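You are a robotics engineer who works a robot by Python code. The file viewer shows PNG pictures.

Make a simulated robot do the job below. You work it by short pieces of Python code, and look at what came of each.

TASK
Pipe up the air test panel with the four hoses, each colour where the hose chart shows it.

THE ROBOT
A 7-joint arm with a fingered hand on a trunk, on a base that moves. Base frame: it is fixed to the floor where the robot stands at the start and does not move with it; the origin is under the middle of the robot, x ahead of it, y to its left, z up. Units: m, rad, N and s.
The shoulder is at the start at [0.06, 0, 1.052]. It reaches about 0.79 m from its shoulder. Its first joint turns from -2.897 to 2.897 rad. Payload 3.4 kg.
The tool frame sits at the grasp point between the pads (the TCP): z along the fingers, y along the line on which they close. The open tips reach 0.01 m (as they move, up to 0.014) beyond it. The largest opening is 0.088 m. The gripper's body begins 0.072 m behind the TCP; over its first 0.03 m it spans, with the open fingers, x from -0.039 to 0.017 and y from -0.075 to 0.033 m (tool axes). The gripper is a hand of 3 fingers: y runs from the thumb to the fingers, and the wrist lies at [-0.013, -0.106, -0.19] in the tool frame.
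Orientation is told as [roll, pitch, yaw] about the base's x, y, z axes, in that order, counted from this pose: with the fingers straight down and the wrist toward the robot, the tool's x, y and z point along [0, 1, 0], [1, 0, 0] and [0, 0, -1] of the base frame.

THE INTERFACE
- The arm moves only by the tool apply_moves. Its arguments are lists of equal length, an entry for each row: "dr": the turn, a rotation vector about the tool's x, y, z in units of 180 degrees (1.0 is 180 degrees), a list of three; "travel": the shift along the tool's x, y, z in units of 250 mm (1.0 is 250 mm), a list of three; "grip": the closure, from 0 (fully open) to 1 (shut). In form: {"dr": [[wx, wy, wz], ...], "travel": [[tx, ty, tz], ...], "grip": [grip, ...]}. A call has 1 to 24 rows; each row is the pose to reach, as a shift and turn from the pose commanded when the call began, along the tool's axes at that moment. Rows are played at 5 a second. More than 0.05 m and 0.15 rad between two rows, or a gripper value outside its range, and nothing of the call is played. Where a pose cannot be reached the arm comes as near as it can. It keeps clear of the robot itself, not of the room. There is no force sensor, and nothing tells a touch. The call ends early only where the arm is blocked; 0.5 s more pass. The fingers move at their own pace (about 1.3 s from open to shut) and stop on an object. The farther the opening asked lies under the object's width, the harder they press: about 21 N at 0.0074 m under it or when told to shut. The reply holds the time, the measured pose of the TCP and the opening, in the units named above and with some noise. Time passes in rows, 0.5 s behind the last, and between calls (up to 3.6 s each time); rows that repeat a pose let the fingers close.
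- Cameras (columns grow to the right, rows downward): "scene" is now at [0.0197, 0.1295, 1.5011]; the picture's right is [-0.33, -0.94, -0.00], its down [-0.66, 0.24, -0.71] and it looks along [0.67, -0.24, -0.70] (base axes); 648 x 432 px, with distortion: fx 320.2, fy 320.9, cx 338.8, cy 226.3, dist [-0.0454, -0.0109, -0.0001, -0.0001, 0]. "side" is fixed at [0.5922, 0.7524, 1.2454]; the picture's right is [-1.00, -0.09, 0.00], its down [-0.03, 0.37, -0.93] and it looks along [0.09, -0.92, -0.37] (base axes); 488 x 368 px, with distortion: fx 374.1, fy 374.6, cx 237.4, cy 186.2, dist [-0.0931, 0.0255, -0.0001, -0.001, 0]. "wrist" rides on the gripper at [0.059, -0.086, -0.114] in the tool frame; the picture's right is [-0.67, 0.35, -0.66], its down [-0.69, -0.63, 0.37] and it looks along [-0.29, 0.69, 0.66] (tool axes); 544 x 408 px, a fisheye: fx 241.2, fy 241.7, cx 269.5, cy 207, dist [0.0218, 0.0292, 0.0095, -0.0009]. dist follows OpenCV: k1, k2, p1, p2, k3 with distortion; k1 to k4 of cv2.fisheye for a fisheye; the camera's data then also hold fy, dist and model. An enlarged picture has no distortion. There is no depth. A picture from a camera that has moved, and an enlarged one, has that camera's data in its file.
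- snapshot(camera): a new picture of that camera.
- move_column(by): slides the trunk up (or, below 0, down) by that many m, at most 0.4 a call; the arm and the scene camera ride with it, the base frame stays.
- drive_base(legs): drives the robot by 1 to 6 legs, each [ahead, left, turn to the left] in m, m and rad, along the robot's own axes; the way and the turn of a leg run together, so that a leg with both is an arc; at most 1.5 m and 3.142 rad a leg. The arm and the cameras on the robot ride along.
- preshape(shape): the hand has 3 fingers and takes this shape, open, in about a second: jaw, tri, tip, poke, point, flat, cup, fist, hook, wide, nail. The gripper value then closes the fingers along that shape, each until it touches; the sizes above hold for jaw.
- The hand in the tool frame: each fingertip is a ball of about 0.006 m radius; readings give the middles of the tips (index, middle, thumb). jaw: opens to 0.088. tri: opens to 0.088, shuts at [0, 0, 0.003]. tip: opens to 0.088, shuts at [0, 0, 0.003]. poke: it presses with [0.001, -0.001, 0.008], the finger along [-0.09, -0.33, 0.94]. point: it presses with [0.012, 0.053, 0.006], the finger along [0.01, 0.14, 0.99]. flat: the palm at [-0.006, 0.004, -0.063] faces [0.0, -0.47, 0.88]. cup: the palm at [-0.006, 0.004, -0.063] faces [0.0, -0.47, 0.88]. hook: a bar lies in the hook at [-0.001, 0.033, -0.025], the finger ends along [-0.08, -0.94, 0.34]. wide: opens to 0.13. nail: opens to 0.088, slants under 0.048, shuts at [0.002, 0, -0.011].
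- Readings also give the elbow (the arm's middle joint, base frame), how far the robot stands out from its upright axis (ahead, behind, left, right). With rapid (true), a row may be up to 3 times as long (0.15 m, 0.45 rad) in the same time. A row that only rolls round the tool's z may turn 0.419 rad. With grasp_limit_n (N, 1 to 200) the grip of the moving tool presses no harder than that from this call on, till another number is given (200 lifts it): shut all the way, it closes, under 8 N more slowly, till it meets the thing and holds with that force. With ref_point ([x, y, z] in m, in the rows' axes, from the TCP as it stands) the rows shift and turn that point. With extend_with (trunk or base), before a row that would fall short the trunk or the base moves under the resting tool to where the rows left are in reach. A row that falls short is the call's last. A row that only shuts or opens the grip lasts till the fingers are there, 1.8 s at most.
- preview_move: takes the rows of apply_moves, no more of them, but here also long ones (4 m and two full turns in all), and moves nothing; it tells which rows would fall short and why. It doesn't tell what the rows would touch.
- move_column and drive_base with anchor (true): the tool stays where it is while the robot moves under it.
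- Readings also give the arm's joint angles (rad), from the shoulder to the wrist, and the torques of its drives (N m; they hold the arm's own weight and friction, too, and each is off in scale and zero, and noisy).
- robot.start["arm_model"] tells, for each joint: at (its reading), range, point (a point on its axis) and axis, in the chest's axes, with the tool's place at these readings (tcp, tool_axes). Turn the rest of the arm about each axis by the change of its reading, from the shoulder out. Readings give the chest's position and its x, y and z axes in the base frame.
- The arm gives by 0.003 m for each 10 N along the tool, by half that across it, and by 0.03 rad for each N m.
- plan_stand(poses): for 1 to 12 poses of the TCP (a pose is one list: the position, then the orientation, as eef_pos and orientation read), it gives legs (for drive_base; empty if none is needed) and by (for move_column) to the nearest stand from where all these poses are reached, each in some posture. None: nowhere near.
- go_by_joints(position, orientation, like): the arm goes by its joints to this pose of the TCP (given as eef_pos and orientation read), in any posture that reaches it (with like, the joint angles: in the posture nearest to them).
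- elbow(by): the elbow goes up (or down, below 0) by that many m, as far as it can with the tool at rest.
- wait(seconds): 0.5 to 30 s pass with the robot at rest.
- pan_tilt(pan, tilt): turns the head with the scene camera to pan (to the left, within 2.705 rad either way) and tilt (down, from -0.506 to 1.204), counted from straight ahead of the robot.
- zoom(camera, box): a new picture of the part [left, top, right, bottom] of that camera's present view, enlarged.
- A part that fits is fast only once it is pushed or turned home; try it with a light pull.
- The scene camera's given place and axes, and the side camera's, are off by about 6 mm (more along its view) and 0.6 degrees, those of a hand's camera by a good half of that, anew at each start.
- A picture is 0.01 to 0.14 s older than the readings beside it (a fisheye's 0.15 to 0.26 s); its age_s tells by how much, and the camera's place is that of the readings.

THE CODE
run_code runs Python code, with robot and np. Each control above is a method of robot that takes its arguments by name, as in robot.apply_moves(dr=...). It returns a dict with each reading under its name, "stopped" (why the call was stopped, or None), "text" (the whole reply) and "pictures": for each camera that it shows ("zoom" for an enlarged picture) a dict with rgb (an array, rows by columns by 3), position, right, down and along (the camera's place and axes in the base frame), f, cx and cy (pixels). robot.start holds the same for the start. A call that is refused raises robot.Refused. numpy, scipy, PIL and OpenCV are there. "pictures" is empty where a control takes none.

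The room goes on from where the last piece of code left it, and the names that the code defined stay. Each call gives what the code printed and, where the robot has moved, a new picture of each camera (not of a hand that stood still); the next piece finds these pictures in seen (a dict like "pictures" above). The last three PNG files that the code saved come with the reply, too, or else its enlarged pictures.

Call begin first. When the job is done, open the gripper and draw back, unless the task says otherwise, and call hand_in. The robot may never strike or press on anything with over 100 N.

Request:
begin()

```text
The code runs in /workdir/runs/start0.
t: 0.0
eef_pos: [0.2872, -0.3288, 1.1212]
orientation: [0.0, -0.001, -0.001]
gripper_width: 0.0877
shape: jaw
fingertips: [[0.0057, 0.0484, 0.0018], [-0.0089, 0.0498, 0.0019], [-0.0005, -0.0497, 0.001]]
joint angles: [1.126, 0.063, -0.108, 1.616, 0.641, 1.285, -1.363]
joint torques: [0.24, -6.41, 0.38, -4.91, 0.35, -0.04, 0.08]
elbow: [0.081, -0.0498, 1.3109]
trunk travel left (down, up): [-0.525, 0.065]
robot x, y, heading: [0.0, -0.0017, 0.004]
stands out: [0.35, 0.245, 0.24, 0.383]
chest position: [-0.0008, -0.0003, 1.0518]
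chest axes: [[1.0, 0.0, 0.0007], [0.0, 1.0, 0.0], [-0.0007, 0.0, 1.0]]
head pan, tilt: [-0.34, 0.782]
at 0 s; pictures: scene, wrist, side
```

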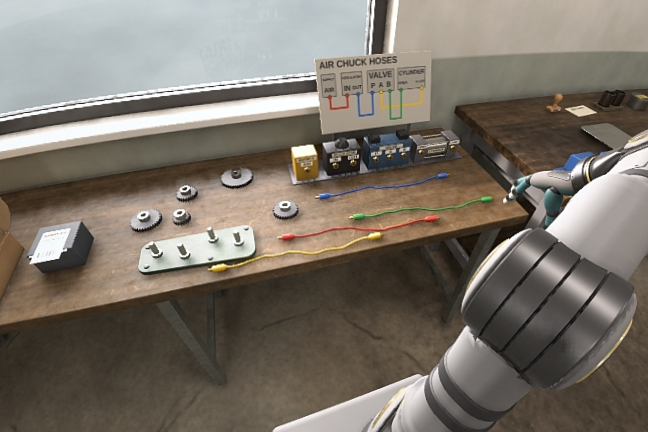

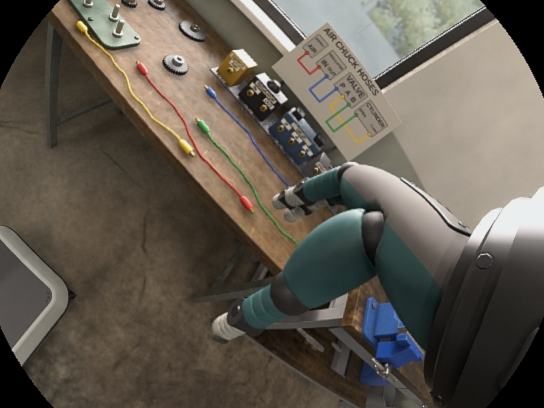

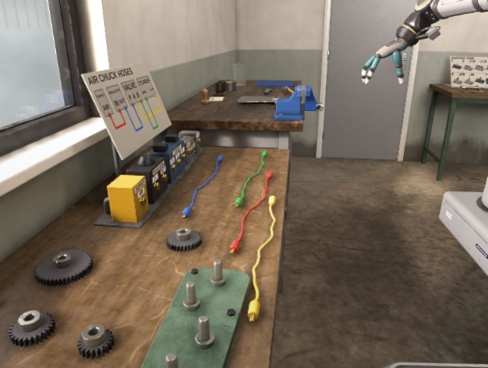

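```python
print(robot.start.keys())
print(robot.start["arm_model"])
r=robot.zoom(camera="scene", box=[305,45,440,135])
r2=robot.zoom(camera="scene", box=[280,115,470,200])
r3=robot.zoom(camera="scene", box=[200,155,510,285])
print(r['text'])
for k,v in r['pictures'].items():
    print(k,{a:(b if a!='rgb' else b.shape) for a,b in v.items()})
```

```text
dict_keys(['stopped', 'text', 't', 'eef_pos', 'orientation', 'gripper_width', 'shape', 'fingertips', 'joint angles', 'joint torques', 'elbow', 'trunk travel left (down, up)', 'robot x, y, heading', 'stands out', 'chest position', 'chest axes', 'head pan, tilt', 'pictures', 'arm_model'])
{'at': [1.12644, 0.06213, -0.10804, 1.6153, 0.64054, 1.28491, -1.36293], 'range': [[-2.86234, 2.86234], [-1.46608, 2.05949], [-2.56563, 2.56563], [0.03491, 2.56563], [-2.86234, 2.86234], [-2.00713, 2.00713], [-3.00197, 3.00197]], 'point': [[0.0606, 0.0, -0.1532], [0.0607, 0.0, 0.0003], [0.0629, -0.0044, 0.0783], [0.0791, -0.0469, 0.2581], [0.1132, -0.1436, 0.2815], [0.1824, -0.3419, 0.2591], [0.2245, -0.3419, 0.2032]], 'axis': [[-0.0007, 0.0, -1.0], [0.9028, 0.43, -0.0006], [0.0274, -0.056, 0.9981], [0.9438, 0.3304, -0.0073], [0.3278, -0.9388, -0.1063], [0.7818, 0.2063, 0.5884], [0.6013, 0.0, -0.799]], 'slides': [False, False, False, False, False, False, False], 'tcp': [0.2882, -0.3292, 0.0692], 'tool_axes': [[0.0, 1.0, 0.0], [1.0, 0.0, -0.0006], [-0.0006, 0.0, -1.0]]}
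4.67 times; it has an f, cx and cy of its own
zoom {'position': array([0.0197, 0.1295, 1.5011]), 'right': array([-3.338e-01, -9.426e-01, -2.000e-04]), 'down': array([-0.6635,  0.2351, -0.7103]), 'along': array([ 0.6696, -0.237 , -0.7039]), 'f': 1494.2, 'cx': 162.5, 'cy': 863.1, 'age_s': 0.043, 'rgb': (436, 648, 3)}
at 0 s; pictures: 002_zoom.png, 003_zoom.png, 004_zoom.png
```

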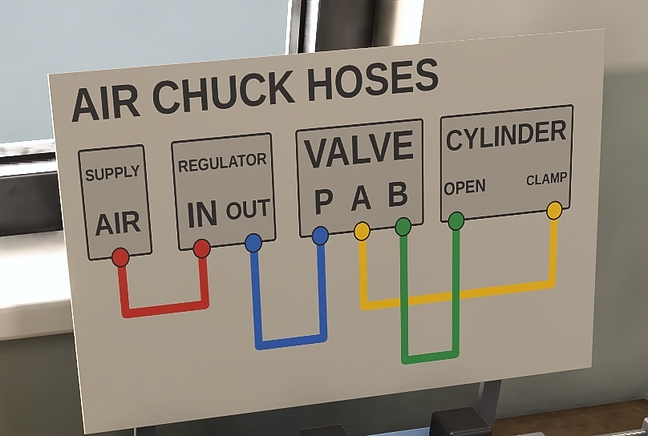

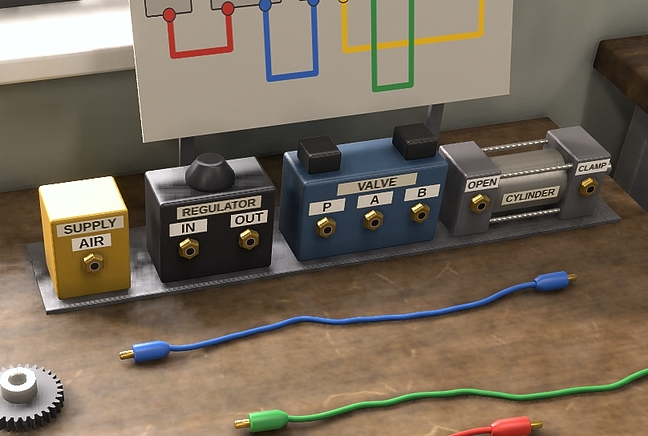

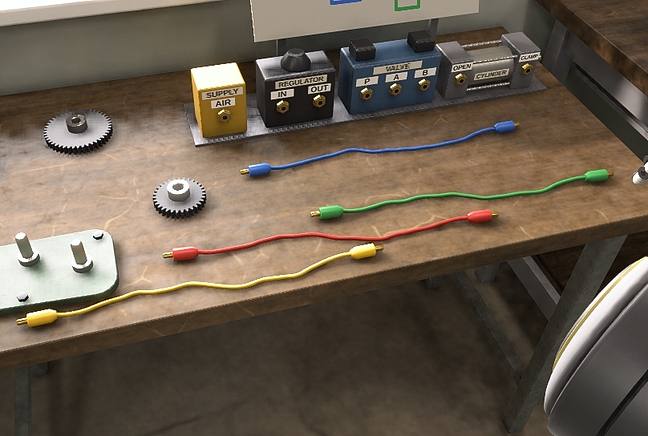

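```python
import cv2, os
from PIL import Image
from scipy.spatial.transform import Rotation as Rot
np.set_printoptions(precision=4, suppress=True, linewidth=150)
print(os.getcwd(), os.listdir('.'))
for k,v in robot.start['pictures'].items():
    print(k,{a:(b if a!='rgb' else b.shape) for a,b in v.items()})
Z={}
def zoom(cam,box,name=None):
    r=robot.zoom(camera=cam,box=[int(b) for b in box]); p=r['pictures']['zoom']
    if name: Z[name]=p
    return p
zoom('scene',[285,125,393,197],'s1')
zoom('scene',[360,115,468,187],'s2')
zoom('side',[100,125,220,235],'d1')
```

```text
/workdir/runs/start0 ['now.json', '.link', '.new', '.mark', '.shown', 'printed.txt', 'pics']
scene {'position': array([0.0197, 0.1295, 1.5011]), 'right': array([-0.3338, -0.9426, -0.0002]), 'down': array([-0.6635,  0.2351, -0.7103]), 'along': array([ 0.6696, -0.237 , -0.7039]), 'f': 320.2, 'cx': 338.8, 'cy': 226.3, 'fy': 320.9, 'dist': array([-0.0454, -0.0109, -0.0001, -0.0001,  0.    ]), 'model': 'radial', 'age_s': 0.043, 'rgb': (432, 648, 3)}
wrist {'position': array([ 0.202 , -0.2686,  1.2347]), 'right': array([ 0.3477, -0.669 ,  0.6568]), 'down': array([-0.63  , -0.6855, -0.3647]), 'along': array([ 0.6943, -0.2869, -0.66  ]), 'f': 241.2, 'cx': 269.5, 'cy': 207.0, 'fy': 241.7, 'dist': array([ 0.0218,  0.0292,  0.0095, -0.0009]), 'model': 'fisheye', 'age_s': 0.196, 'rgb': (408, 544, 3)}
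side {'position': array([0.5922, 0.7524, 1.2454]), 'right': array([-0.9958, -0.0918,  0.    ]), 'down': array([-0.0341,  0.3697, -0.9285]), 'along': array([ 0.0853, -0.9246, -0.3712]), 'f': 374.1, 'cx': 237.4, 'cy': 186.2, 'fy': 374.6, 'dist': array([-0.0931,  0.0255, -0.0001, -0.001 ,  0.    ]), 'model': 'radial', 'age_s': 0.071, 'rgb': (368, 488, 3)}
at 0 s; pictures: 005_zoom.png, 006_zoom.png, 007_zoom.png
```

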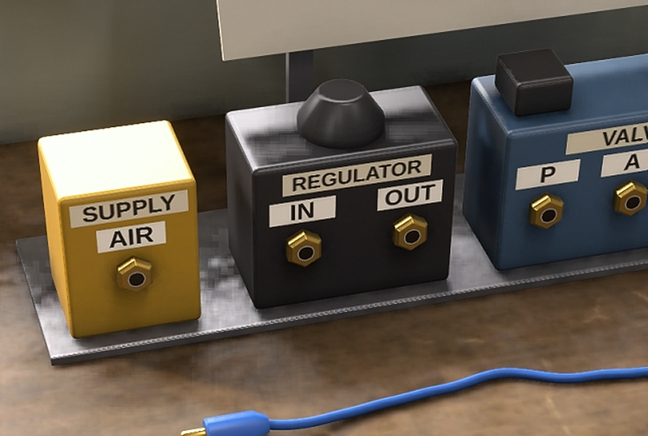

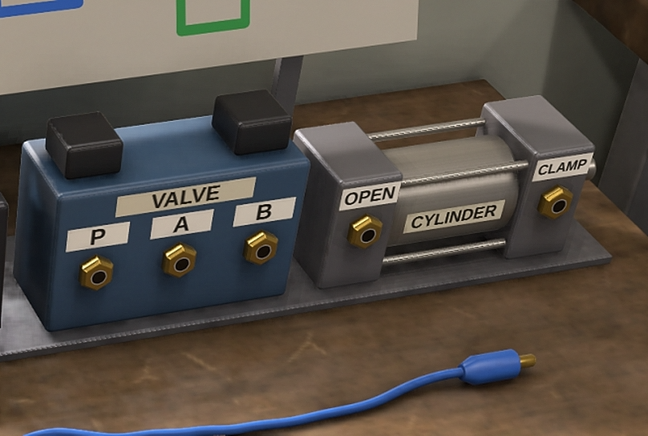

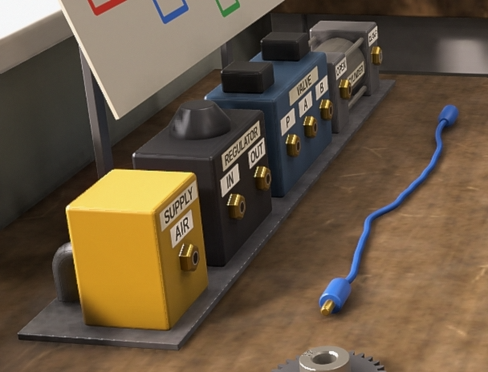

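```python
def ray(p,uv):
    u,v=uv
    f=p['f']; fy=p.get('fy',f)
    K=np.array([[f,0,p['cx']],[0,fy,p['cy']],[0,0,1.]])
    pt=np.array([[[u,v]]],float)
    m=p.get('model')
    if m=='fisheye': x,y=cv2.fisheye.undistortPoints(pt,K,np.array(p['dist'],float))[0,0]
    elif m=='radial': x,y=cv2.undistortPoints(pt,K,np.array(p['dist'],float))[0,0]
    else: x,y=(u-p['cx'])/f,(v-p['cy'])/fy
    d=x*p['right']+y*p['down']+p['along']
    return np.array(p['position'],float), d/np.linalg.norm(d)
def proj(p,X):
    X=np.atleast_2d(np.array(X,float))-p['position']
    c=np.stack([X@p['right'],X@p['down'],X@p['along']],1)
    f=p['f']; fy=p.get('fy',f)
    K=np.array([[f,0,p['cx']],[0,fy,p['cy']],[0,0,1.]])
    m=p.get('model')
    if m=='fisheye': uv=cv2.fisheye.projectPoints(c[:,None,:],np.zeros(3),np.zeros(3),K,np.array(p['dist'],float))[0][:,0]
    elif m=='radial': uv=cv2.projectPoints(c[:,None,:],np.zeros(3),np.zeros(3),K,np.array(p['dist'],float))[0][:,0]
    else: uv=np.stack([f*c[:,0]/c[:,2]+p['cx'],fy*c[:,1]/c[:,2]+p['cy']],1)
    return uv if len(uv)>1 else uv[0]
def tri(*obs):
    A=np.zeros((3,3));b=np.zeros(3);R=[]
    for p,uv in obs:
        o,d=ray(p,uv);M=np.eye(3)-np.outer(d,d);A+=M;b+=M@o;R.append((o,M))
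    X=np.linalg.solve(A,b)
    return X,np.array([np.linalg.norm(M@(X-o)) for o,M in R])
def onz(p,uv,z):
    o,d=ray(p,uv);return o+d*(z-o[2])/d[2]
s1,s2,d1=Z['s1'],Z['s2'],Z['d1']
obs={'AIR':((s1,(136,280)),(d1,(196,258))),'IN':((s1,(305,253)),(d1,(242,208))),'OUT':((s1,(412,236)),(d1,(267,179))),
'P':((s2,(98,277)),(d1,(298,146))),'A':((s2,(182,264)),(d1,(315,127))),'B':((s2,(264,251)),(d1,(331,109))),
'OPEN':((s2,(368,235)),(d1,(350,90))),'CLAMP':((s2,(558,206)),(d1,(381,57))),
'corner':((s1,(52,364)),(d1,(179,349))),'bluetip':((s2,(521,362)),(d1,(451,108)))}
P0={}
for k,o in obs.items():
    X,e=tri(*o);P0[k]=X;print(k,X,e)
zoom('side',[170,135,300,255],'d2')
zoom('side',[190,220,320,340],'d3')
zoom('scene',[310,180,418,252],'s3')
```

```text
AIR [ 0.9006 -0.0703  0.8692] [0.0036 0.0036]
IN [ 0.8945 -0.1694  0.8693] [0.0031 0.0031]
OUT [ 0.891  -0.2342  0.8697] [0.0022 0.0022]
P [ 0.8843 -0.3181  0.8706] [0.0015 0.0015]
A [ 0.8807 -0.3718  0.8711] [0.0009 0.0009]
B [ 0.8765 -0.4247  0.8723] [0.0002 0.0002]
OPEN [ 0.8718 -0.4938  0.8718] [0.0002 0.0002]
CLAMP [ 0.8625 -0.6237  0.8723] [0.0007 0.0007]
corner [ 0.9003 -0.0166  0.8226] [0.0044 0.0044]
bluetip [ 0.7709 -0.5471  0.8359] [0.0027 0.0027]
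at 0 s; pictures: 008_zoom.png, 009_zoom.png, 010_zoom.png
```

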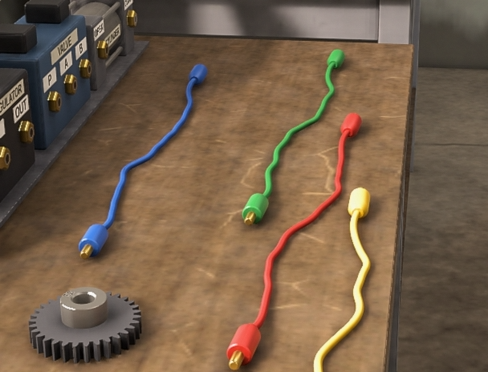

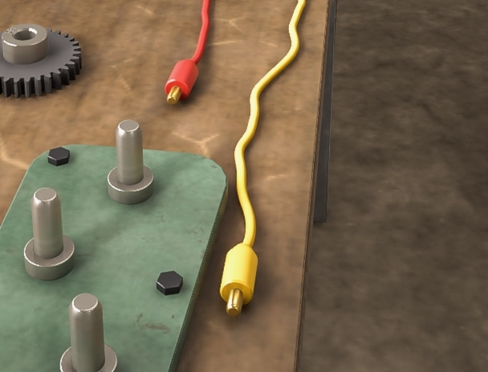

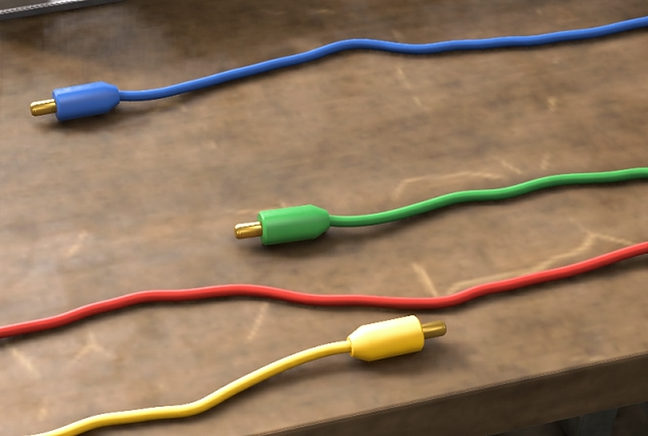

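```python
sc=robot.start['pictures']['scene']; sd=robot.start['pictures']['side']
d2,d3,s3=Z['d2'],Z['d3'],Z['s3']
print('blueL tip',tri((s3,(31,109)),(d2,(85,254))))
print('blueL rear',tri((s3,(120,96)),(d2,(104,226))))
print('greenL tip',tri((s3,(235,232)),(d2,(248,220))))
print('greenL rear',tri((s3,(330,221)),(d2,(264,195))))
print('yellowR rear',tri((s3,(350,346)),(d2,(357,216))))
for uv in [(0,335),(200,290),(400,250),(528,221)]: print('edge',onz(sc,uv,0.82))
for uv in [(220,383),(445,340)]: print('leg',onz(sc,uv,0))
r=robot.pan_tilt(pan=-0.2,tilt=1.2)
print(r['text'])
```

```text
blueL tip (array([ 0.8031, -0.066 ,  0.8317]), array([0.0025, 0.0025]))
blueL rear (array([ 0.7975, -0.1152,  0.8329]), array([0.0016, 0.0016]))
greenL tip (array([ 0.6772, -0.1369,  0.8325]), array([0.0003, 0.0003]))
greenL rear (array([ 0.6671, -0.1849,  0.8347]), array([0.0002, 0.0002]))
yellowR rear (array([ 0.5855, -0.1611,  0.8298]), array([0.0012, 0.0012]))
edge [0.5898 0.7969 0.82  ]
edge [0.5691 0.3092 0.82  ]
edge [ 0.5208 -0.2307  0.82  ]
edge [ 0.4919 -0.6658  0.82  ]
leg [0.6803 0.4655 0.    ]
leg [ 0.5203 -0.605  -0.    ]
t: 1.3
eef_pos: [0.2874, -0.3291, 1.1211]
orientation: [0.0, -0.003, -0.001]
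gripper_width: 0.0877
shape: jaw
fingertips: [[0.0057, 0.0484, 0.0018], [-0.0089, 0.0498, 0.0019], [-0.0005, -0.0497, 0.001]]
joint angles: [1.126, 0.063, -0.108, 1.614, 0.642, 1.285, -1.363]
joint torques: [0.27, -6.36, 0.31, -4.94, 0.34, -0.04, 0.07]
elbow: [0.081, -0.0498, 1.3109]
trunk travel left (down, up): [-0.525, 0.065]
robot x, y, heading: [0.0, -0.0017, 0.004]
stands out: [0.351, 0.245, 0.237, 0.384]
chest position: [-0.0008, -0.0002, 1.0518]
chest axes: [[1.0, 0.0, 0.0007], [0.0, 1.0, 0.0], [-0.0007, 0.0, 1.0]]
head pan, tilt: [-0.201, 1.199]
at 1 s; pictures: scene, wrist, side
```

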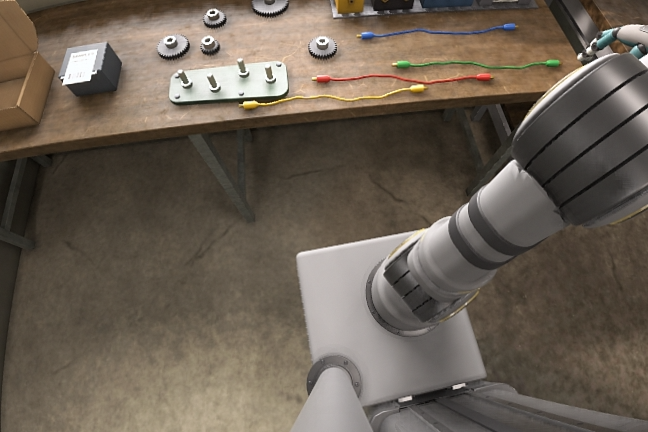

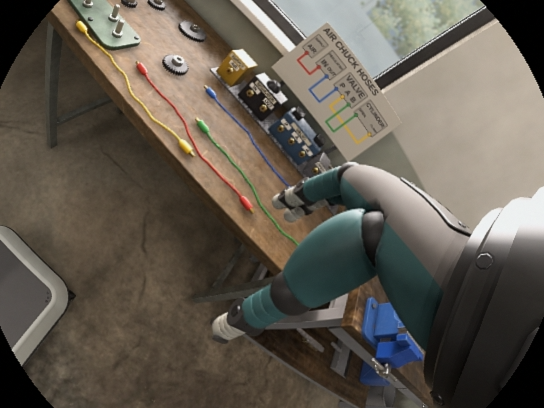

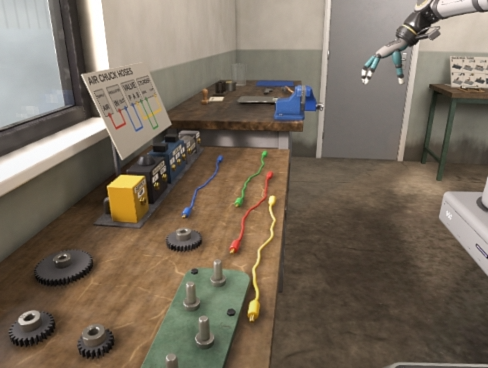

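```python
sc2=seen['scene']; wr=seen['wrist']
print('platform corner FL',tri((sc2,(297,254)),(sd,(452,238))), tri((sc2,(297,254)),(sd,(443,192))))
for z in (0.75,0.8,0.85,0.9): print(z,onz(sc2,(297,254),z),onz(sc2,(485,380),z))
for z in (0.1,0.2,0.3): print(z,onz(wr,(70,298),z),onz(wr,(0,225),z),onz(wr,(20,362),z))
for uv in [(252,222),(33,248),(470,195)]: print('leg',onz(sc2,uv,0))
for name,poses in {'ports':[[0.86,-0.07,0.871,0,0,1.5],[0.83,-0.62,0.871,0,0,1.5]],
  'air':[[0.87,-0.07,0.871,0,0,1.5]],'clamp':[[0.83,-0.62,0.871,0,0,1.5]],'P':[[0.85,-0.32,0.871,0,0,1.5]],'P-':[[0.85,-0.32,0.871,0,0,-1.64]]}.items():
    try:
        r=robot.plan_stand(poses=poses); print(name,r['text'])
    except Exception as e: print(name,e)
zoom('side',[400,150,488,290],'t')
```

```text
platform corner FL (array([0.2163, 0.1636, 0.9011]), array([0.0464, 0.0464])) (array([0.2172, 0.1487, 0.9749]), array([0.0713, 0.0713]))
0.75 [0.2237 0.2    0.75  ] [-0.1234 -0.1389  0.75  ]
0.8 [0.2079 0.1963 0.8   ] [-0.1151 -0.1191  0.8   ]
0.85 [0.1921 0.1926 0.85  ] [-0.1069 -0.0993  0.85  ]
0.9 [0.1763 0.1888 0.9   ] [-0.0986 -0.0795  0.9   ]
0.1 [ 0.2042 -0.1943  0.1   ] [0.2163 0.2184 0.1   ] [-0.1034 -0.1974  0.1   ]
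0.2 [ 0.204  -0.2009  0.2   ] [0.2151 0.1755 0.2   ] [-0.0764 -0.2037  0.2   ]
0.3 [ 0.2038 -0.2074  0.3   ] [0.2138 0.1325 0.3   ] [-0.0495 -0.21    0.3   ]
leg [ 0.6686  0.4503 -0.    ]
leg [0.7548 1.582  0.    ]
leg [ 0.5943 -0.6682 -0.    ]
ports legs: [[0.375, -0.45, 0.0], [0.0, 0.0, 0.262]]
by: -0.2
air legs: [[0.525, 0.0, 0.0]]
by: -0.3
clamp legs: [[0.3, -0.6, 0.0], [0.0, 0.0, -0.262]]
by: 0.0
P legs: [[0.525, -0.225, 0.0]]
by: -0.3
P- legs: [[0.375, -0.225, 0.0]]
by: -0.2
at 1 s; pictures: scene, wrist, side, 018_zoom.png
```

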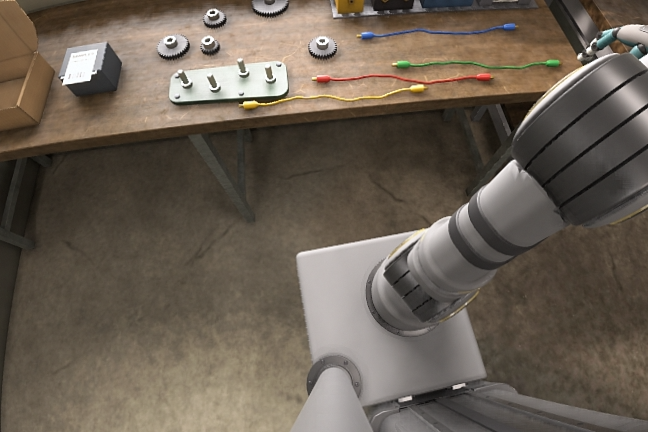

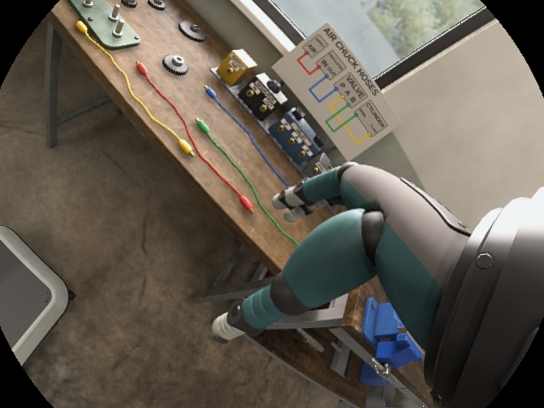

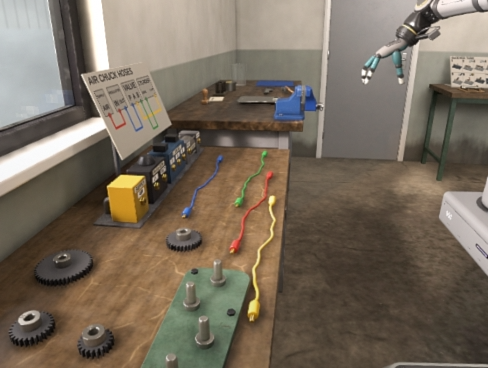

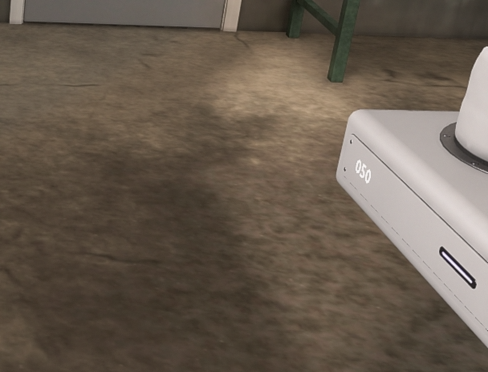

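```python
from scipy.optimize import least_squares
AM=robot.start['arm_model']
Q0=np.array(AM['at']);PT=np.array(AM['point']);AX=np.array(AM['axis']);AX=AX/np.linalg.norm(AX,axis=1)[:,None]
RNG=np.array(AM['range'])
R_DEF=np.array([[0,1,0],[1,0,0],[0,0,-1.]]).T
def ori2R(o): return Rot.from_euler('xyz',o).as_matrix()@R_DEF
def R2ori(R): return Rot.from_matrix(R@R_DEF.T).as_euler('xyz')
def fk(q,full=False):
    R=np.eye(3);t=np.zeros(3);pts=[]
    for i in range(7):
        pts.append(R@PT[i]+t)
        Ri=Rot.from_rotvec(AX[i]*(q[i]-Q0[i])).as_matrix()
        t=R@(PT[i]-Ri@PT[i])+t;R=R@Ri
    p=R@np.array(AM['tcp'])+t;Rt=R@np.array(AM['tool_axes']).T
    return (p,Rt,np.array(pts)) if full else (p,Rt)
def ik(p,R,q0,chest,heading=0,w=0.002):
    H=Rot.from_euler('z',heading).as_matrix()
    pc=H.T@(np.array(p)-chest);Rc=H.T@R
    def f(q):
        a,b=fk(q)
        return np.r_[(a-pc),0.2*Rot.from_matrix(b@Rc.T).as_rotvec(),w*(q-q0)]
    s=least_squares(f,np.clip(q0,RNG[:,0]+.06,RNG[:,1]-.06),bounds=(RNG[:,0]+.05,RNG[:,1]-.05),max_nfev=60)
    return s.x,np.linalg.norm(s.fun[:6])
p,R,pts=fk(Q0,True);print(pts, (pts-p)@R)
print(fk(np.zeros(7),True))
for yaw in (np.pi/2-0.07,-np.pi/2-0.07):
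  for dy in (-0.2,-0.1,0,0.1,0.2,0.3):
    for cz in (1.05,):
        q,e=ik([0.855,-0.32,0.871],ori2R([0,0,yaw]),Q0,np.array([0.29,-0.32+dy,cz]))
        print(round(yaw,2),dy,cz,q,round(e,4))
```

```text
[[ 0.0606  0.     -0.1532]
 [ 0.0607  0.      0.0003]
 [ 0.0629 -0.0044  0.0783]
 [ 0.0791 -0.0469  0.2581]
 [ 0.1132 -0.1436  0.2815]
 [ 0.1824 -0.3419  0.2591]
 [ 0.2245 -0.3419  0.2032]] [[ 0.3292 -0.2275  0.2225]
 [ 0.3292 -0.2275  0.069 ]
 [ 0.3248 -0.2253 -0.009 ]
 [ 0.2823 -0.2092 -0.1888]
 [ 0.1856 -0.1751 -0.2122]
 [-0.0127 -0.1059 -0.1898]
 [-0.0127 -0.0638 -0.134 ]]
(array([0.091 , 0.0127, 0.7868]), array([[-0.0002, -0.7982,  0.6023],
       [ 1.    , -0.0002, -0.    ],
       [ 0.0002,  0.6023,  0.7982]]), array([[ 0.0606,  0.    , -0.1532],
       [ 0.0607, -0.    ,  0.0003],
       [ 0.0608,  0.    ,  0.0785],
       [ 0.0952, -0.    ,  0.2607],
       [ 0.0611,  0.    ,  0.3602],
       [ 0.0612,  0.    ,  0.5714],
       [ 0.0612,  0.    ,  0.6414]]))
1.5 -0.2 1.05 [-0.0104  0.946   0.2951  1.1433  0.4772  0.9636 -1.5884] 0.0
1.5 -0.1 1.05 [ 0.195   0.9103  0.2993  1.209   0.4754  1.0548 -1.7536] 0.0
1.5 0 1.05 [ 0.3532  0.9523  0.2571  1.1229  0.4639  1.2073 -1.8888] 0.0
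1.5 0.1 1.05 [ 0.4606  1.0991  0.1711  0.8403  0.4662  1.4314 -1.9863] 0.0001
1.5 0.2 1.05 [ 0.5459  1.4137  0.0156  0.2472  0.5646  1.7241 -2.0163] 0.0135
1.5 0.3 1.05 [ 0.6891  1.407   0.068   0.2423  0.477   1.6607 -2.1444] 0.0529
-1.64 -0.2 1.05 [-0.6372  1.4438 -0.6816  0.2506  0.1181  1.8064  2.0671] 0.0072
-1.64 -0.1 1.05 [-0.7636  1.1835 -0.8286  0.9455  0.1496  1.4331  1.8728] 0.0001
-1.64 0 1.05 [-0.7374  1.1332 -0.9678  1.2032  0.2236  1.2213  1.6665] 0.0001
-1.64 0.1 1.05 [-0.6102  1.1489 -1.0558  1.2848  0.3103  1.0788  1.4548] 0.0001
-1.64 0.2 1.05 [ 0.4074  0.9124  0.363   1.2237  2.1138 -1.2013 -1.2067] 0.0001
-1.64 0.3 1.05 [-0.0691  1.2208 -0.9708  0.9932  0.319   0.9746  1.1772] 0.0001
at 1 s; pictures: none, as the robot has not moved
```

```python
S={'grip':0.0}
TH=-0.068
U=np.array([np.cos(TH),np.sin(TH),0]);V=np.array([-np.sin(TH),np.cos(TH),0]);EZ=np.array([0,0,1.])
def upd(r):
    S['r']=r
    if 'eef_pos' in r:
        S['p']=np.array(r['eef_pos']);S['R']=ori2R(r['orientation']);S['q']=np.array(r['joint angles']);S['w']=r['gripper_width']
        S['base']=np.array(r['robot x, y, heading']);S['chest']=np.array(r['chest position']);S['tips']=np.array(r['fingertips']);S['tau']=np.array(r['joint torques'])
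    if r.get('stopped'): print('STOPPED:',r['stopped'])
    return r
def st(): print('t',S['r']['t'],'p',S['p'],'ori',R2ori(S['R']),'w',S['w'],'\n q',S['q'],'base',S['base'],'chest',S['chest'],'\n tips',S['tips'].tolist())
def rows_for(way,step=0.03,astep=0.1,p0=None,R0=None):
    p0=S['p'] if p0 is None else p0;R0=S['R'] if R0 is None else R0
    out=[];pa,Ra=p0,R0
    for p,R in way:
        p=np.array(p,float);rv=Rot.from_matrix(Ra.T@R).as_rotvec()
        n=max(1,int(np.ceil(max(np.linalg.norm(p-pa)/step,np.linalg.norm(rv)/astep))))
        for i in range(1,n+1):
            out.append((pa+(p-pa)*i/n,Ra@Rot.from_rotvec(rv*i/n).as_matrix()))
        pa,Ra=p,R
    return out
def torows(ps,p0,R0,g):
    return dict(dr=[(Rot.from_matrix(R0.T@R).as_rotvec()/np.pi).tolist() for p,R in ps],travel=[(R0.T@(p-p0)/0.25).tolist() for p,R in ps],grip=[float(g)]*len(ps))
def path(way,step=0.03,astep=0.1,grip=None,**kw):
    if grip is not None: S['grip']=grip
    ps=rows_for(way,step,astep);p0,R0=S['p'],S['R']
    while ps:
        c,ps=ps[:24],ps[24:]
        r=upd(robot.apply_moves(**torows(c,p0,R0,S['grip']),**kw))
        p0,R0=c[-1]
        e=np.linalg.norm(S['p']-p0)
        if r.get('stopped') or e>0.01:
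            print('short by',e, r['text'][:600]);return False
    return True
def move(p=None,R=None,**kw):
    return path([(S['p'] if p is None else p,S['R'] if R is None else R)],**kw)
def rel(d,step=0.03,n=None,hold=0,**kw):
    d=np.array(d,float);n=n or max(1,int(np.ceil(np.linalg.norm(d)/step)))
    t=S['R'].T@d/0.25
    tr=[(t*i/n).tolist() for i in range(1,n+1)]+[t.tolist()]*hold
    return upd(robot.apply_moves(dr=[[0,0,0]]*len(tr),travel=tr,grip=[float(S['grip'])]*len(tr),**kw))
def grip(g,n=1,**kw):
    S['grip']=g
    return upd(robot.apply_moves(dr=[[0,0,0]]*n,travel=[[0,0,0]]*n,grip=[float(g)]*n,**kw))
def preview(way):
    ps=[(np.array(p,float),R) for p,R in way]
    r=robot.preview_move(**torows(ps,S['p'],S['R'],S['grip']));print(r['text']);return r
def base_to(u,v,h=TH,**kw):
    t=(u*U+v*V)[:2];b=S['base'];d=t-b[:2];c,s=np.cos(b[2]),np.sin(b[2])
    legs=[]
    if abs(h-b[2])>0.015:
        legs.append([0,0,float(h-b[2])]);c,s=np.cos(h),np.sin(h)
    legs.append([float(c*d[0]+s*d[1]),float(-s*d[0]+c*d[1]),0])
    return upd(robot.drive_base(legs=legs,**kw))
def uvz(X): X=np.array(X);return np.array([X@U,X@V,X[2]])
def W(u,v,z): return u*U+v*V+z*EZ
def Ry(yaw): return ori2R([0,0,yaw])
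def snap(cam): return robot.snapshot(camera=cam)['pictures'][cam]
upd(robot.pan_tilt(pan=-0.1,tilt=0.95))
print('vice',tri((sc,(575,160)),(sd,(297,90))))
r=base_to(0.2,-0.2);st();print(r['text'])
```

```text
vice (array([ 0.4917, -0.7127,  1.05  ]), array([0.0125, 0.0125]))
t 5.0 p [ 0.4447 -0.5642  1.1204] ori [ 0.001 -0.002 -0.072] w 0.0877 
 q [ 1.126  0.061 -0.108  1.616  0.641  1.285 -1.363] base [ 0.1808 -0.2158 -0.071 ] chest [ 0.181  -0.2142  1.0516] 
 tips [[0.0057, 0.0484, 0.0018], [-0.0089, 0.0498, 0.0019], [-0.0005, -0.0497, 0.001]]
t: 5.0
eef_pos: [0.4447, -0.5642, 1.1204]
orientation: [0.001, -0.002, -0.072]
gripper_width: 0.0877
shape: jaw
fingertips: [[0.0057, 0.0484, 0.0018], [-0.0089, 0.0498, 0.0019], [-0.0005, -0.0497, 0.001]]
joint angles: [1.126, 0.061, -0.108, 1.616, 0.641, 1.285, -1.363]
joint torques: [0.16, -6.63, 0.33, -4.38, 0.43, -0.17, 0.03]
elbow: [0.2561, -0.2675, 1.3099]
trunk travel left (down, up): [-0.525, 0.065]
robot x, y, heading: [0.1808, -0.2158, -0.071]
stands out: [0.35, 0.279, 0.28, 0.383]
chest position: [0.181, -0.2142, 1.0516]
chest axes: [[0.9973, -0.0729, 0.001], [0.0729, 0.9973, -0.0003], [-0.001, 0.0004, 1.0]]
head pan, tilt: [-0.099, 0.949]
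at 5 s; pictures: scene, wrist, side
```

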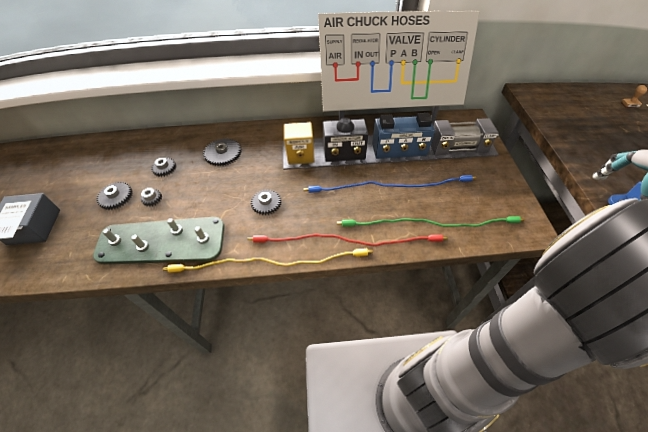

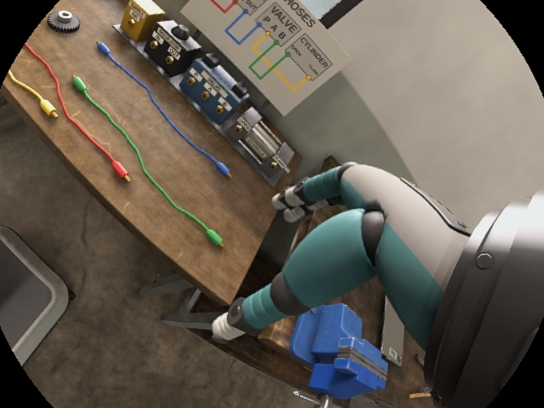

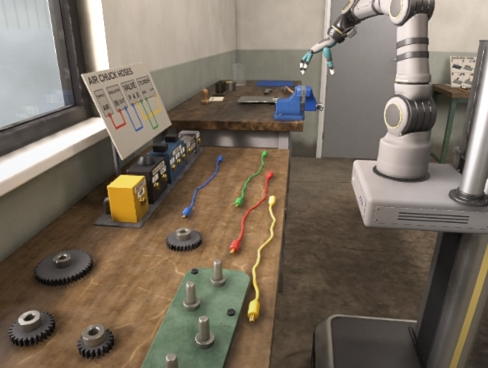

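```python
sc3=seen['scene'];wr3=seen['wrist']
zoom('scene',[275,110,383,182],'s4')
zoom('scene',[385,110,503,190],'s5')
zoom('wrist',[170,50,300,190],'w1')
```

```text
at 5 s; pictures: 023_zoom.png, 024_zoom.png, 025_zoom.png
```

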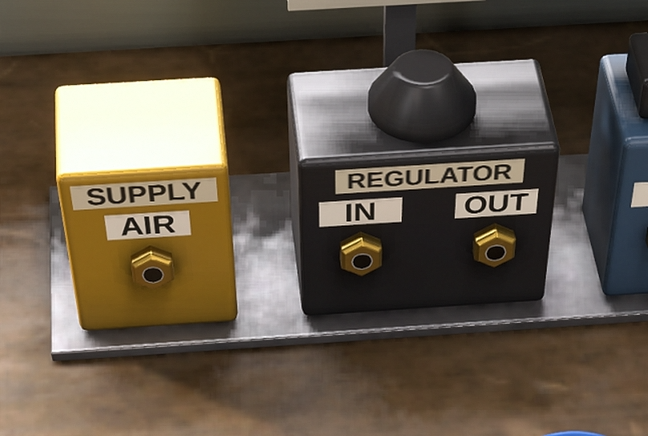

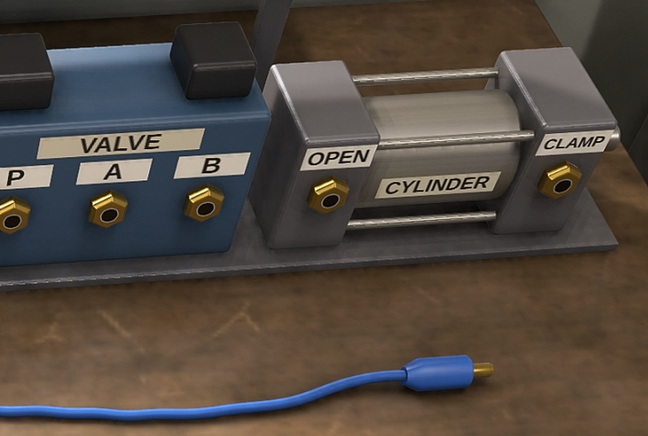

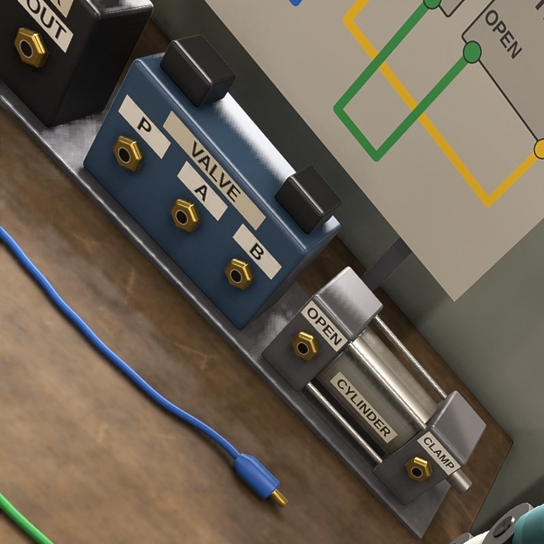

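```python
s4,s5,w1=Z['s4'],Z['s5'],Z['w1']
OBS={k:list(v) for k,v in obs.items() if k not in('bluetip',)}
for k,uv in {'AIR':(152,274),'IN':(362,261),'OUT':(496,252),'corner':(52,361)}.items(): OBS[k].append((s4,uv))
for k,uv in {'P':(12,221),'A':(108,215),'B':(205,209),'OPEN':(330,201),'CLAMP':(563,185)}.items(): OBS[k].append((s5,uv))
for k,uv in {'OUT':(27,49),'P':(123,155),'A':(181,218),'B':(234,277),'OPEN':(302,348),'CLAMP':(416,471)}.items(): OBS[k].append((w1,uv))
for k,o in OBS.items():
    X,e=tri(*o);print(k,uvz(X),e)
print('chart BL',[uvz(x) if i==0 else x for i,x in enumerate(tri((sc,(322,134)),(sc3,(322,110)),(sd,(123,159))))])
print('chart TL',[uvz(x) if i==0 else x for i,x in enumerate(tri((sc,(315,59)),(sc3,(319,13)),(sd,(81,73))))])
print('chart BR',[uvz(x) if i==0 else x for i,x in enumerate(tri((sc,(429,120)),(sc3,(464,104)),(sd,(171,123)),(w1,(455,300))))])
print('vice top',[uvz(x) if i==0 else x for i,x in enumerate(tri((wr3,(360,352)),(wr,(398,362)),(sd,(297,88))))])
print('blueR tip',[uvz(x) if i==0 else x for i,x in enumerate(tri((s5,(493,369)),(s2,(536,359)),(w1,(285,503))))])
print('blueR rear',[uvz(x) if i==0 else x for i,x in enumerate(tri((s5,(403,375)),(s2,(462,372)),(w1,(238,457)),(d1,(446,124))))])
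for uv in [(211,350),(455,315)]: print('leg',uvz(onz(sc3,uv,0)))
for uv in [(450,265),(557,244),(100,290)]: print('edge',uvz(onz(sc3,uv,0.82)))
preview([(W(0.68,-0.35,1.0),Ry(TH+np.pi/2))])
```

```text
AIR [ 0.9061 -0.0117  0.8686] [0.003  0.0052 0.0036]
IN [ 0.9065 -0.1114  0.8685] [0.0031 0.0042 0.003 ]
OUT [ 0.9118 -0.1815  0.8625] [0.0066 0.0048 0.0035 0.0077]
P [ 0.911  -0.267   0.8628] [0.0067 0.0049 0.0037 0.0084]
A [ 0.9112 -0.3215  0.8628] [0.0065 0.0053 0.0044 0.009 ]
B [ 0.9103 -0.3755  0.8635] [0.0067 0.0056 0.0044 0.0096]
OPEN [ 0.9108 -0.4463  0.8632] [0.007  0.0054 0.0045 0.009 ]
CLAMP [ 0.9104 -0.5792  0.8638] [0.0075 0.0054 0.0046 0.0094]
corner [0.9021 0.042  0.8217] [0.0037 0.0059 0.0033]
chart BL [array([ 0.9894, -0.0842,  0.9529]), array([0.0024, 0.0032, 0.005 ])]
chart TL [array([ 1.0801, -0.0914,  1.1692]), array([0.0023, 0.0016, 0.0011])]
chart BR [array([ 0.997 , -0.5035,  0.9472]), array([0.0083, 0.003 , 0.0072, 0.0092])]
vice top [array([ 0.5212, -0.8765,  1.008 ]), array([0.0256, 0.0577, 0.0442])]
blueR tip [array([ 0.8325, -0.5278,  0.8047]), array([0.0009, 0.0046, 0.0044])]
blueR rear [array([ 0.8131, -0.4691,  0.8235]), array([0.0059, 0.0073, 0.0099, 0.0058])]
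leg [0.6469 0.4855 0.    ]
leg [ 0.6927 -0.6636  0.    ]
edge [ 0.5479 -0.3517  0.82  ]
edge [ 0.5757 -0.6437  0.82  ]
edge [0.5647 0.4669 0.82  ]
every row is in reach
fingertips at the last pose, as now bent (base frame): [[0.654, -0.346, 0.998], [0.668, -0.346, 0.997], [0.652, -0.446, 0.999]]
at 5 s; pictures: scene, wrist, side
```

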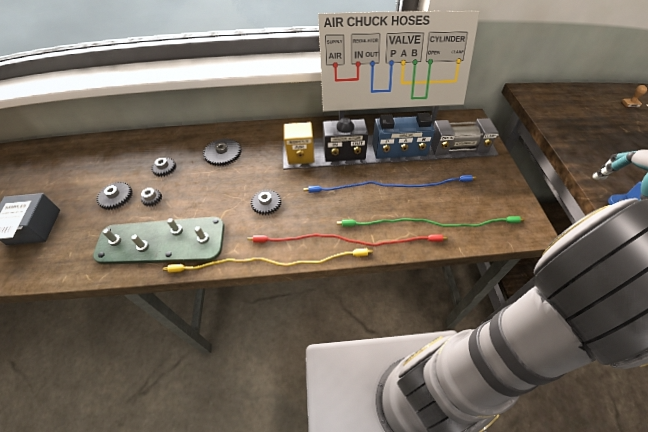

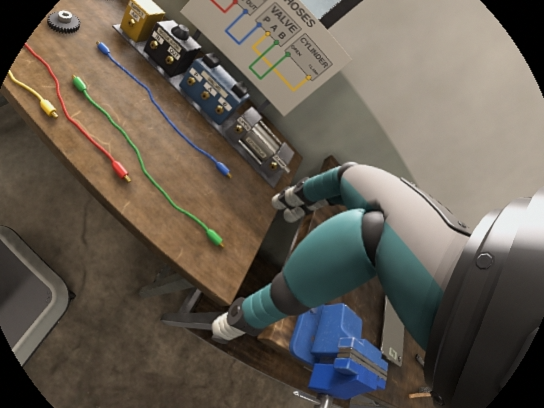

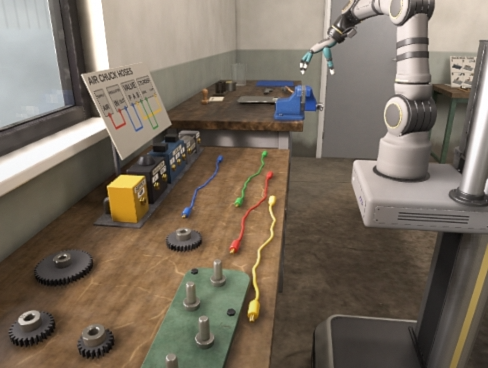

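```python
move(W(0.62,-0.38,1.08),Ry(TH+0.3));st()
base_to(0.29,-0.30);st()
move(W(0.76,-0.42,0.98),Ry(TH));st()
```

```text
t 6.9 p [ 0.5922 -0.4212  1.0805] ori [0.002 0.002 0.227] w 0.0877 
 q [ 0.829  0.01   0.143  1.805  0.621  1.033 -1.232] base [ 0.1806 -0.2156 -0.071 ] chest [ 0.1814 -0.2142  1.0516] 
 tips [[0.0057, 0.0484, 0.0018], [-0.0089, 0.0498, 0.0019], [-0.0005, -0.0497, 0.001]]
t 8.5 p [ 0.679  -0.5244  1.08  ] ori [0.003 0.002 0.227] w 0.0877 
 q [ 0.831  0.007  0.143  1.806  0.623  1.035 -1.236] base [ 0.2739 -0.3185 -0.068 ] chest [ 0.2694 -0.3185  1.0522] 
 tips [[0.0057, 0.0484, 0.0018], [-0.0089, 0.0498, 0.0019], [-0.0005, -0.0497, 0.001]]
t 10.7 p [ 0.7303 -0.4703  0.9791] ori [-0.001  0.001 -0.063] w 0.0875 
 q [ 0.661  0.079  0.258  2.066  0.538  0.457 -0.84 ] base [ 0.2739 -0.3184 -0.068 ] chest [ 0.2693 -0.3181  1.0522] 
 tips [[0.0057, 0.0484, 0.0018], [-0.0089, 0.0498, 0.0019], [-0.0005, -0.0497, 0.001]]
at 11 s; pictures: scene, wrist, side
```

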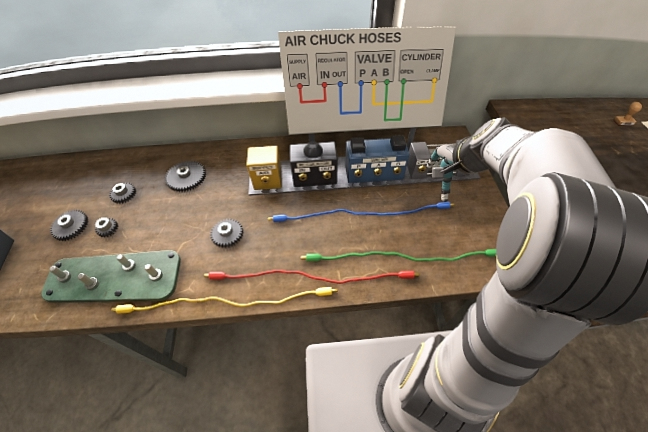

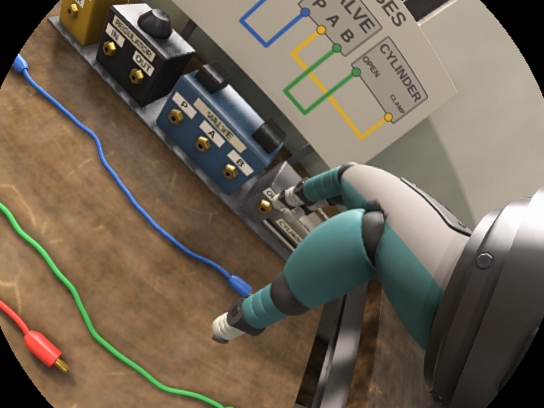

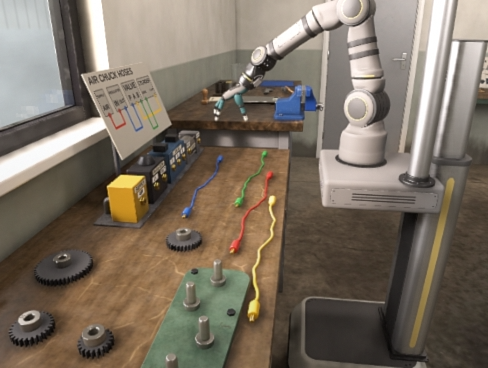

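```python
import time
from scipy import ndimage as ndi
PORT={k:tri(*OBS[k])[0] for k in ['AIR','IN','OUT','P','A','B','OPEN','CLAMP']}
SIZE={'scene':(648,432),'side':(488,368),'wrist':(544,408)}
def zoom_at(cam,X,full=None,mag=6,name=None):
    full=full or snap(cam)
    uv=proj(full,X);w,h=SIZE[cam];bw,bh=w/mag,h/mag
    l=np.clip(uv[0]-bw/2,0,w-bw-1);t=np.clip(uv[1]-bh/2,0,h-bh-1)
    p=zoom(cam,[round(l),round(t),round(l+bw),round(t+bh)],name);p['cam']=cam
    return p
def find_hole(p,X,rad=None):
    uv=proj(p,X);dist=np.linalg.norm(X-p['position']);s=p['f']/dist
    im=p['rgb'].astype(float);hsv=cv2.cvtColor(p['rgb'],cv2.COLOR_RGB2HSV).astype(float)
    g=cv2.GaussianBlur(im.max(2),(0,0),0.8)
    gold=(hsv[...,0]>14)&(hsv[...,0]<34)&(hsv[...,1]>110)&(hsv[...,2]>50)
    best=None
    for th in (35,45,55,65,75):
        lab,n=ndi.label(g<th)
        for i,sl in enumerate(ndi.find_objects(lab)):
            m=lab[sl]==i+1;a=m.sum()
            if a<0.15*np.pi*(0.004*s)**2 or a>1.6*np.pi*(0.0045*s)**2: continue
            yy,xx=np.nonzero(m);c=np.array([xx.mean()+sl[1].start,yy.mean()+sl[0].start])
            if np.linalg.norm(c-uv)>(rad or 0.022)*s: continue
            C=np.cov(np.stack([xx,yy]));ea=4*np.pi*np.sqrt(max(np.linalg.det(C),1e-9))
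            if a/ea<0.93: continue
            ev,evec=np.linalg.eigh(C);L=evec*(2*np.sqrt(ev))
            ang=np.linspace(0,2*np.pi,32,endpoint=False);ring=(c[:,None]+1.95*L@np.stack([np.cos(ang),np.sin(ang)])).round().astype(int)
            ok=(ring[0]>=0)&(ring[0]<g.shape[1])&(ring[1]>=0)&(ring[1]<g.shape[0])
            sc_=gold[ring[1][ok],ring[0][ok]].sum()/32
            if sc_>0.5 and (best is None or sc_+a*1e-6>best[0]): best=(sc_+a*1e-6,c,2*np.sqrt(ev)/s)
    return best
CAL=[]
def collect(cams=('wrist',),names=None,save=True):
    tiles=[]
    for cam in cams:
        full=snap(cam);w,h=SIZE[cam]
        for k in (names or PORT):
            X=PORT[k];uv=proj(full,X)
            if not(15<uv[0]<w-15 and 15<uv[1]<h-15) or (X-full['position'])@full['along']<0.03: continue
            p=zoom_at(cam,X,full,mag=6 if cam!='wrist' else 5)
            b=find_hole(p,X)
            if b is None: continue
            CAL.append(dict(cam=cam,name=k,p={a:v for a,v in p.items() if a!='rgb'},uv=b[1],full={a:v for a,v in full.items() if a!='rgb'},t=S['r']['t'],tp=S['p'].copy(),tR=S['R'].copy()))
            im=p['rgb'].copy();cv2.drawMarker(im,tuple(int(round(x)) for x in b[1]),(255,0,0),0,7)
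            s=p['f']/np.linalg.norm(X-p['position'])*0.02
            t=cv2.resize(cv2.getRectSubPix(im,(int(2*s),int(2*s)),tuple(map(float,b[1]))),(110,110));cv2.putText(t,k,(2,12),0,0.4,(0,255,0));tiles.append(t)
            print(cam,k,b[1].round(1),(b[2]*1000).round(1),end=' | ')
    print()
    return tiles
def sheet(tiles,fn='sheet.png',n=8):
    if not tiles: return
    while len(tiles)%n: tiles=tiles+[tiles[0]*0]
    Image.fromarray(np.vstack([np.hstack(tiles[i:i+n]) for i in range(0,len(tiles),n)])).save(fn)
t0=time.time()
T=collect(('wrist','scene'))
move(W(0.78,-0.33,0.95),Ry(TH+np.pi/2));st()
T+=collect(('wrist','scene'))
sheet(T);print(time.time()-t0)
```

```text
wrist OUT [335.  348.3] [3.4 7.6] | wrist P [321.5 337.7] [3.1 5.5] | wrist A [310.2 328.5] [2.9 4.7] | wrist B [298.2 317.2] [2.8 4.3] | wrist OPEN [281.1 299.1] [2.7 4. ] | scene AIR [334.4 209.3] [3.1 4.7] | scene IN [337.  210.4] [2.7 4.1] | scene OUT [319.2 211.9] [2.6 4.2] | scene P [320.8 210.9] [2.6 4.1] | scene A [317.8 208.9] [2.6 4.1] | scene B [313.2 213.1] [2.6 4.2] | scene OPEN [312.5 215.6] [2.6 4.6] | 
t 14.3 p [ 0.7574 -0.3834  0.9514] ori [-0.006  0.     1.498] w 0.0875 
 q [ 0.614  0.613  0.436  1.47   0.398  1.285 -1.95 ] base [ 0.2739 -0.3184 -0.068 ] chest [ 0.2697 -0.3182  1.0522] 
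 tips [[0.0057, 0.0484, 0.0018], [-0.0089, 0.0498, 0.0019], [-0.0005, -0.0497, 0.001]]
wrist IN [226.3 313.9] [1.8 4. ] | wrist A [246.6 288. ] [3.2 5.4] | wrist B [261.8 348.8] [3.8 7.2] | scene AIR [334.1 209.5] [3.2 4.6] | scene IN [336.9 210.5] [2.7 4.1] | scene OUT [319.1 212.1] [2.7 4.1] | scene P [320.8 211. ] [2.6 4.1] | scene B [313.2 213.3] [2.7 4.2] | scene OPEN [312.7 215.7] [2.7 4.6] | scene CLAMP [311.  217.3] [2.6 4.8] | 
80.82519030570984
at 14 s; pictures: scene, wrist, side, sheet.png
```

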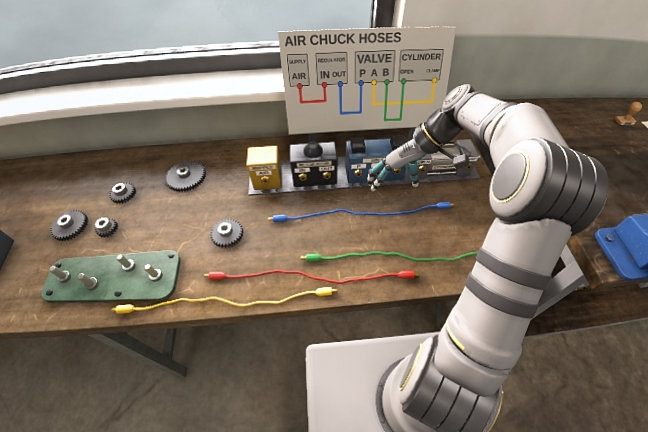

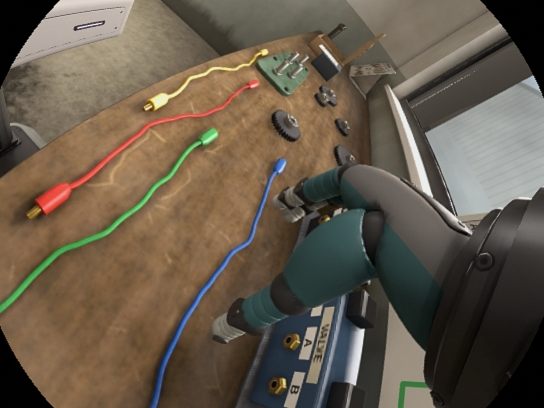

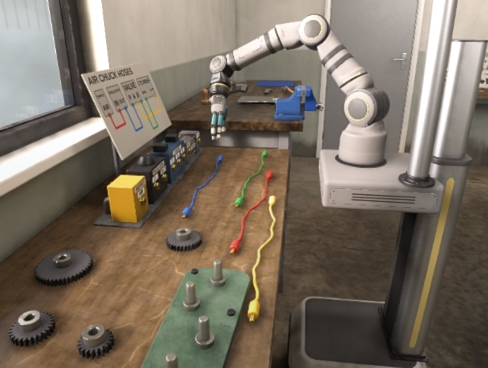

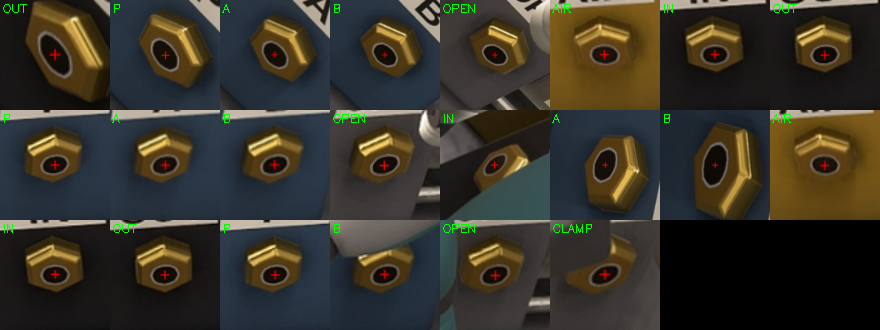

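```python
T=[]
move(W(0.78,-0.22,0.93),Ry(TH+0.5));T+=collect(('wrist',))
move(W(0.76,-0.12,0.92),Ry(TH-0.2));T+=collect(('wrist',))
move(W(0.76,-0.25,0.93),Ry(TH-1.0));T+=collect(('wrist',))
move(W(0.80,-0.30,0.92),Ry(TH-np.pi/2));T+=collect(('wrist',));st()
sheet(T)
```

```text
wrist IN [275.1 353.2] [3.  4.2] | wrist A [229.4 278.2] [3.2 4.9] | wrist B [221.1 262.9] [3.3 5.9] | wrist OPEN [215.2 270.4] [3.3 7.4] | 
wrist AIR [309.  359.1] [3.7 5.7] | wrist IN [265.3 328.4] [3.1 4.1] | 
wrist OUT [336.  322.4] [3.5 7.6] | wrist P [304.8 314.3] [2.6 4.8] | wrist A [285.1 307.9] [2.2 4.4] | wrist B [265.2 300.1] [1.8 4.2] | wrist OPEN [251.6 299.4] [1.4 4.1] | wrist CLAMP [233.5 300.8] [1.3 4.6] | 
wrist P [297.  255.8] [1.6 6.7] | wrist B [277.2 283.4] [1.  4.5] | wrist OPEN [272.9 288.7] [0.6 4.2] | wrist CLAMP [232.1 281.7] [1.  6.6] | 
t 23.1 p [ 0.779  -0.3525  0.9203] ori [-0.007  0.    -1.637] w 0.0875 
 q [-0.876  0.789 -0.895  1.559 -0.058  1.119  1.716] base [ 0.2739 -0.3184 -0.068 ] chest [ 0.2699 -0.3187  1.051 ] 
 tips [[0.0057, 0.0484, 0.0018], [-0.0089, 0.0498, 0.0019], [-0.0005, -0.0497, 0.001]]
at 23 s; pictures: scene, wrist, side, sheet.png
```

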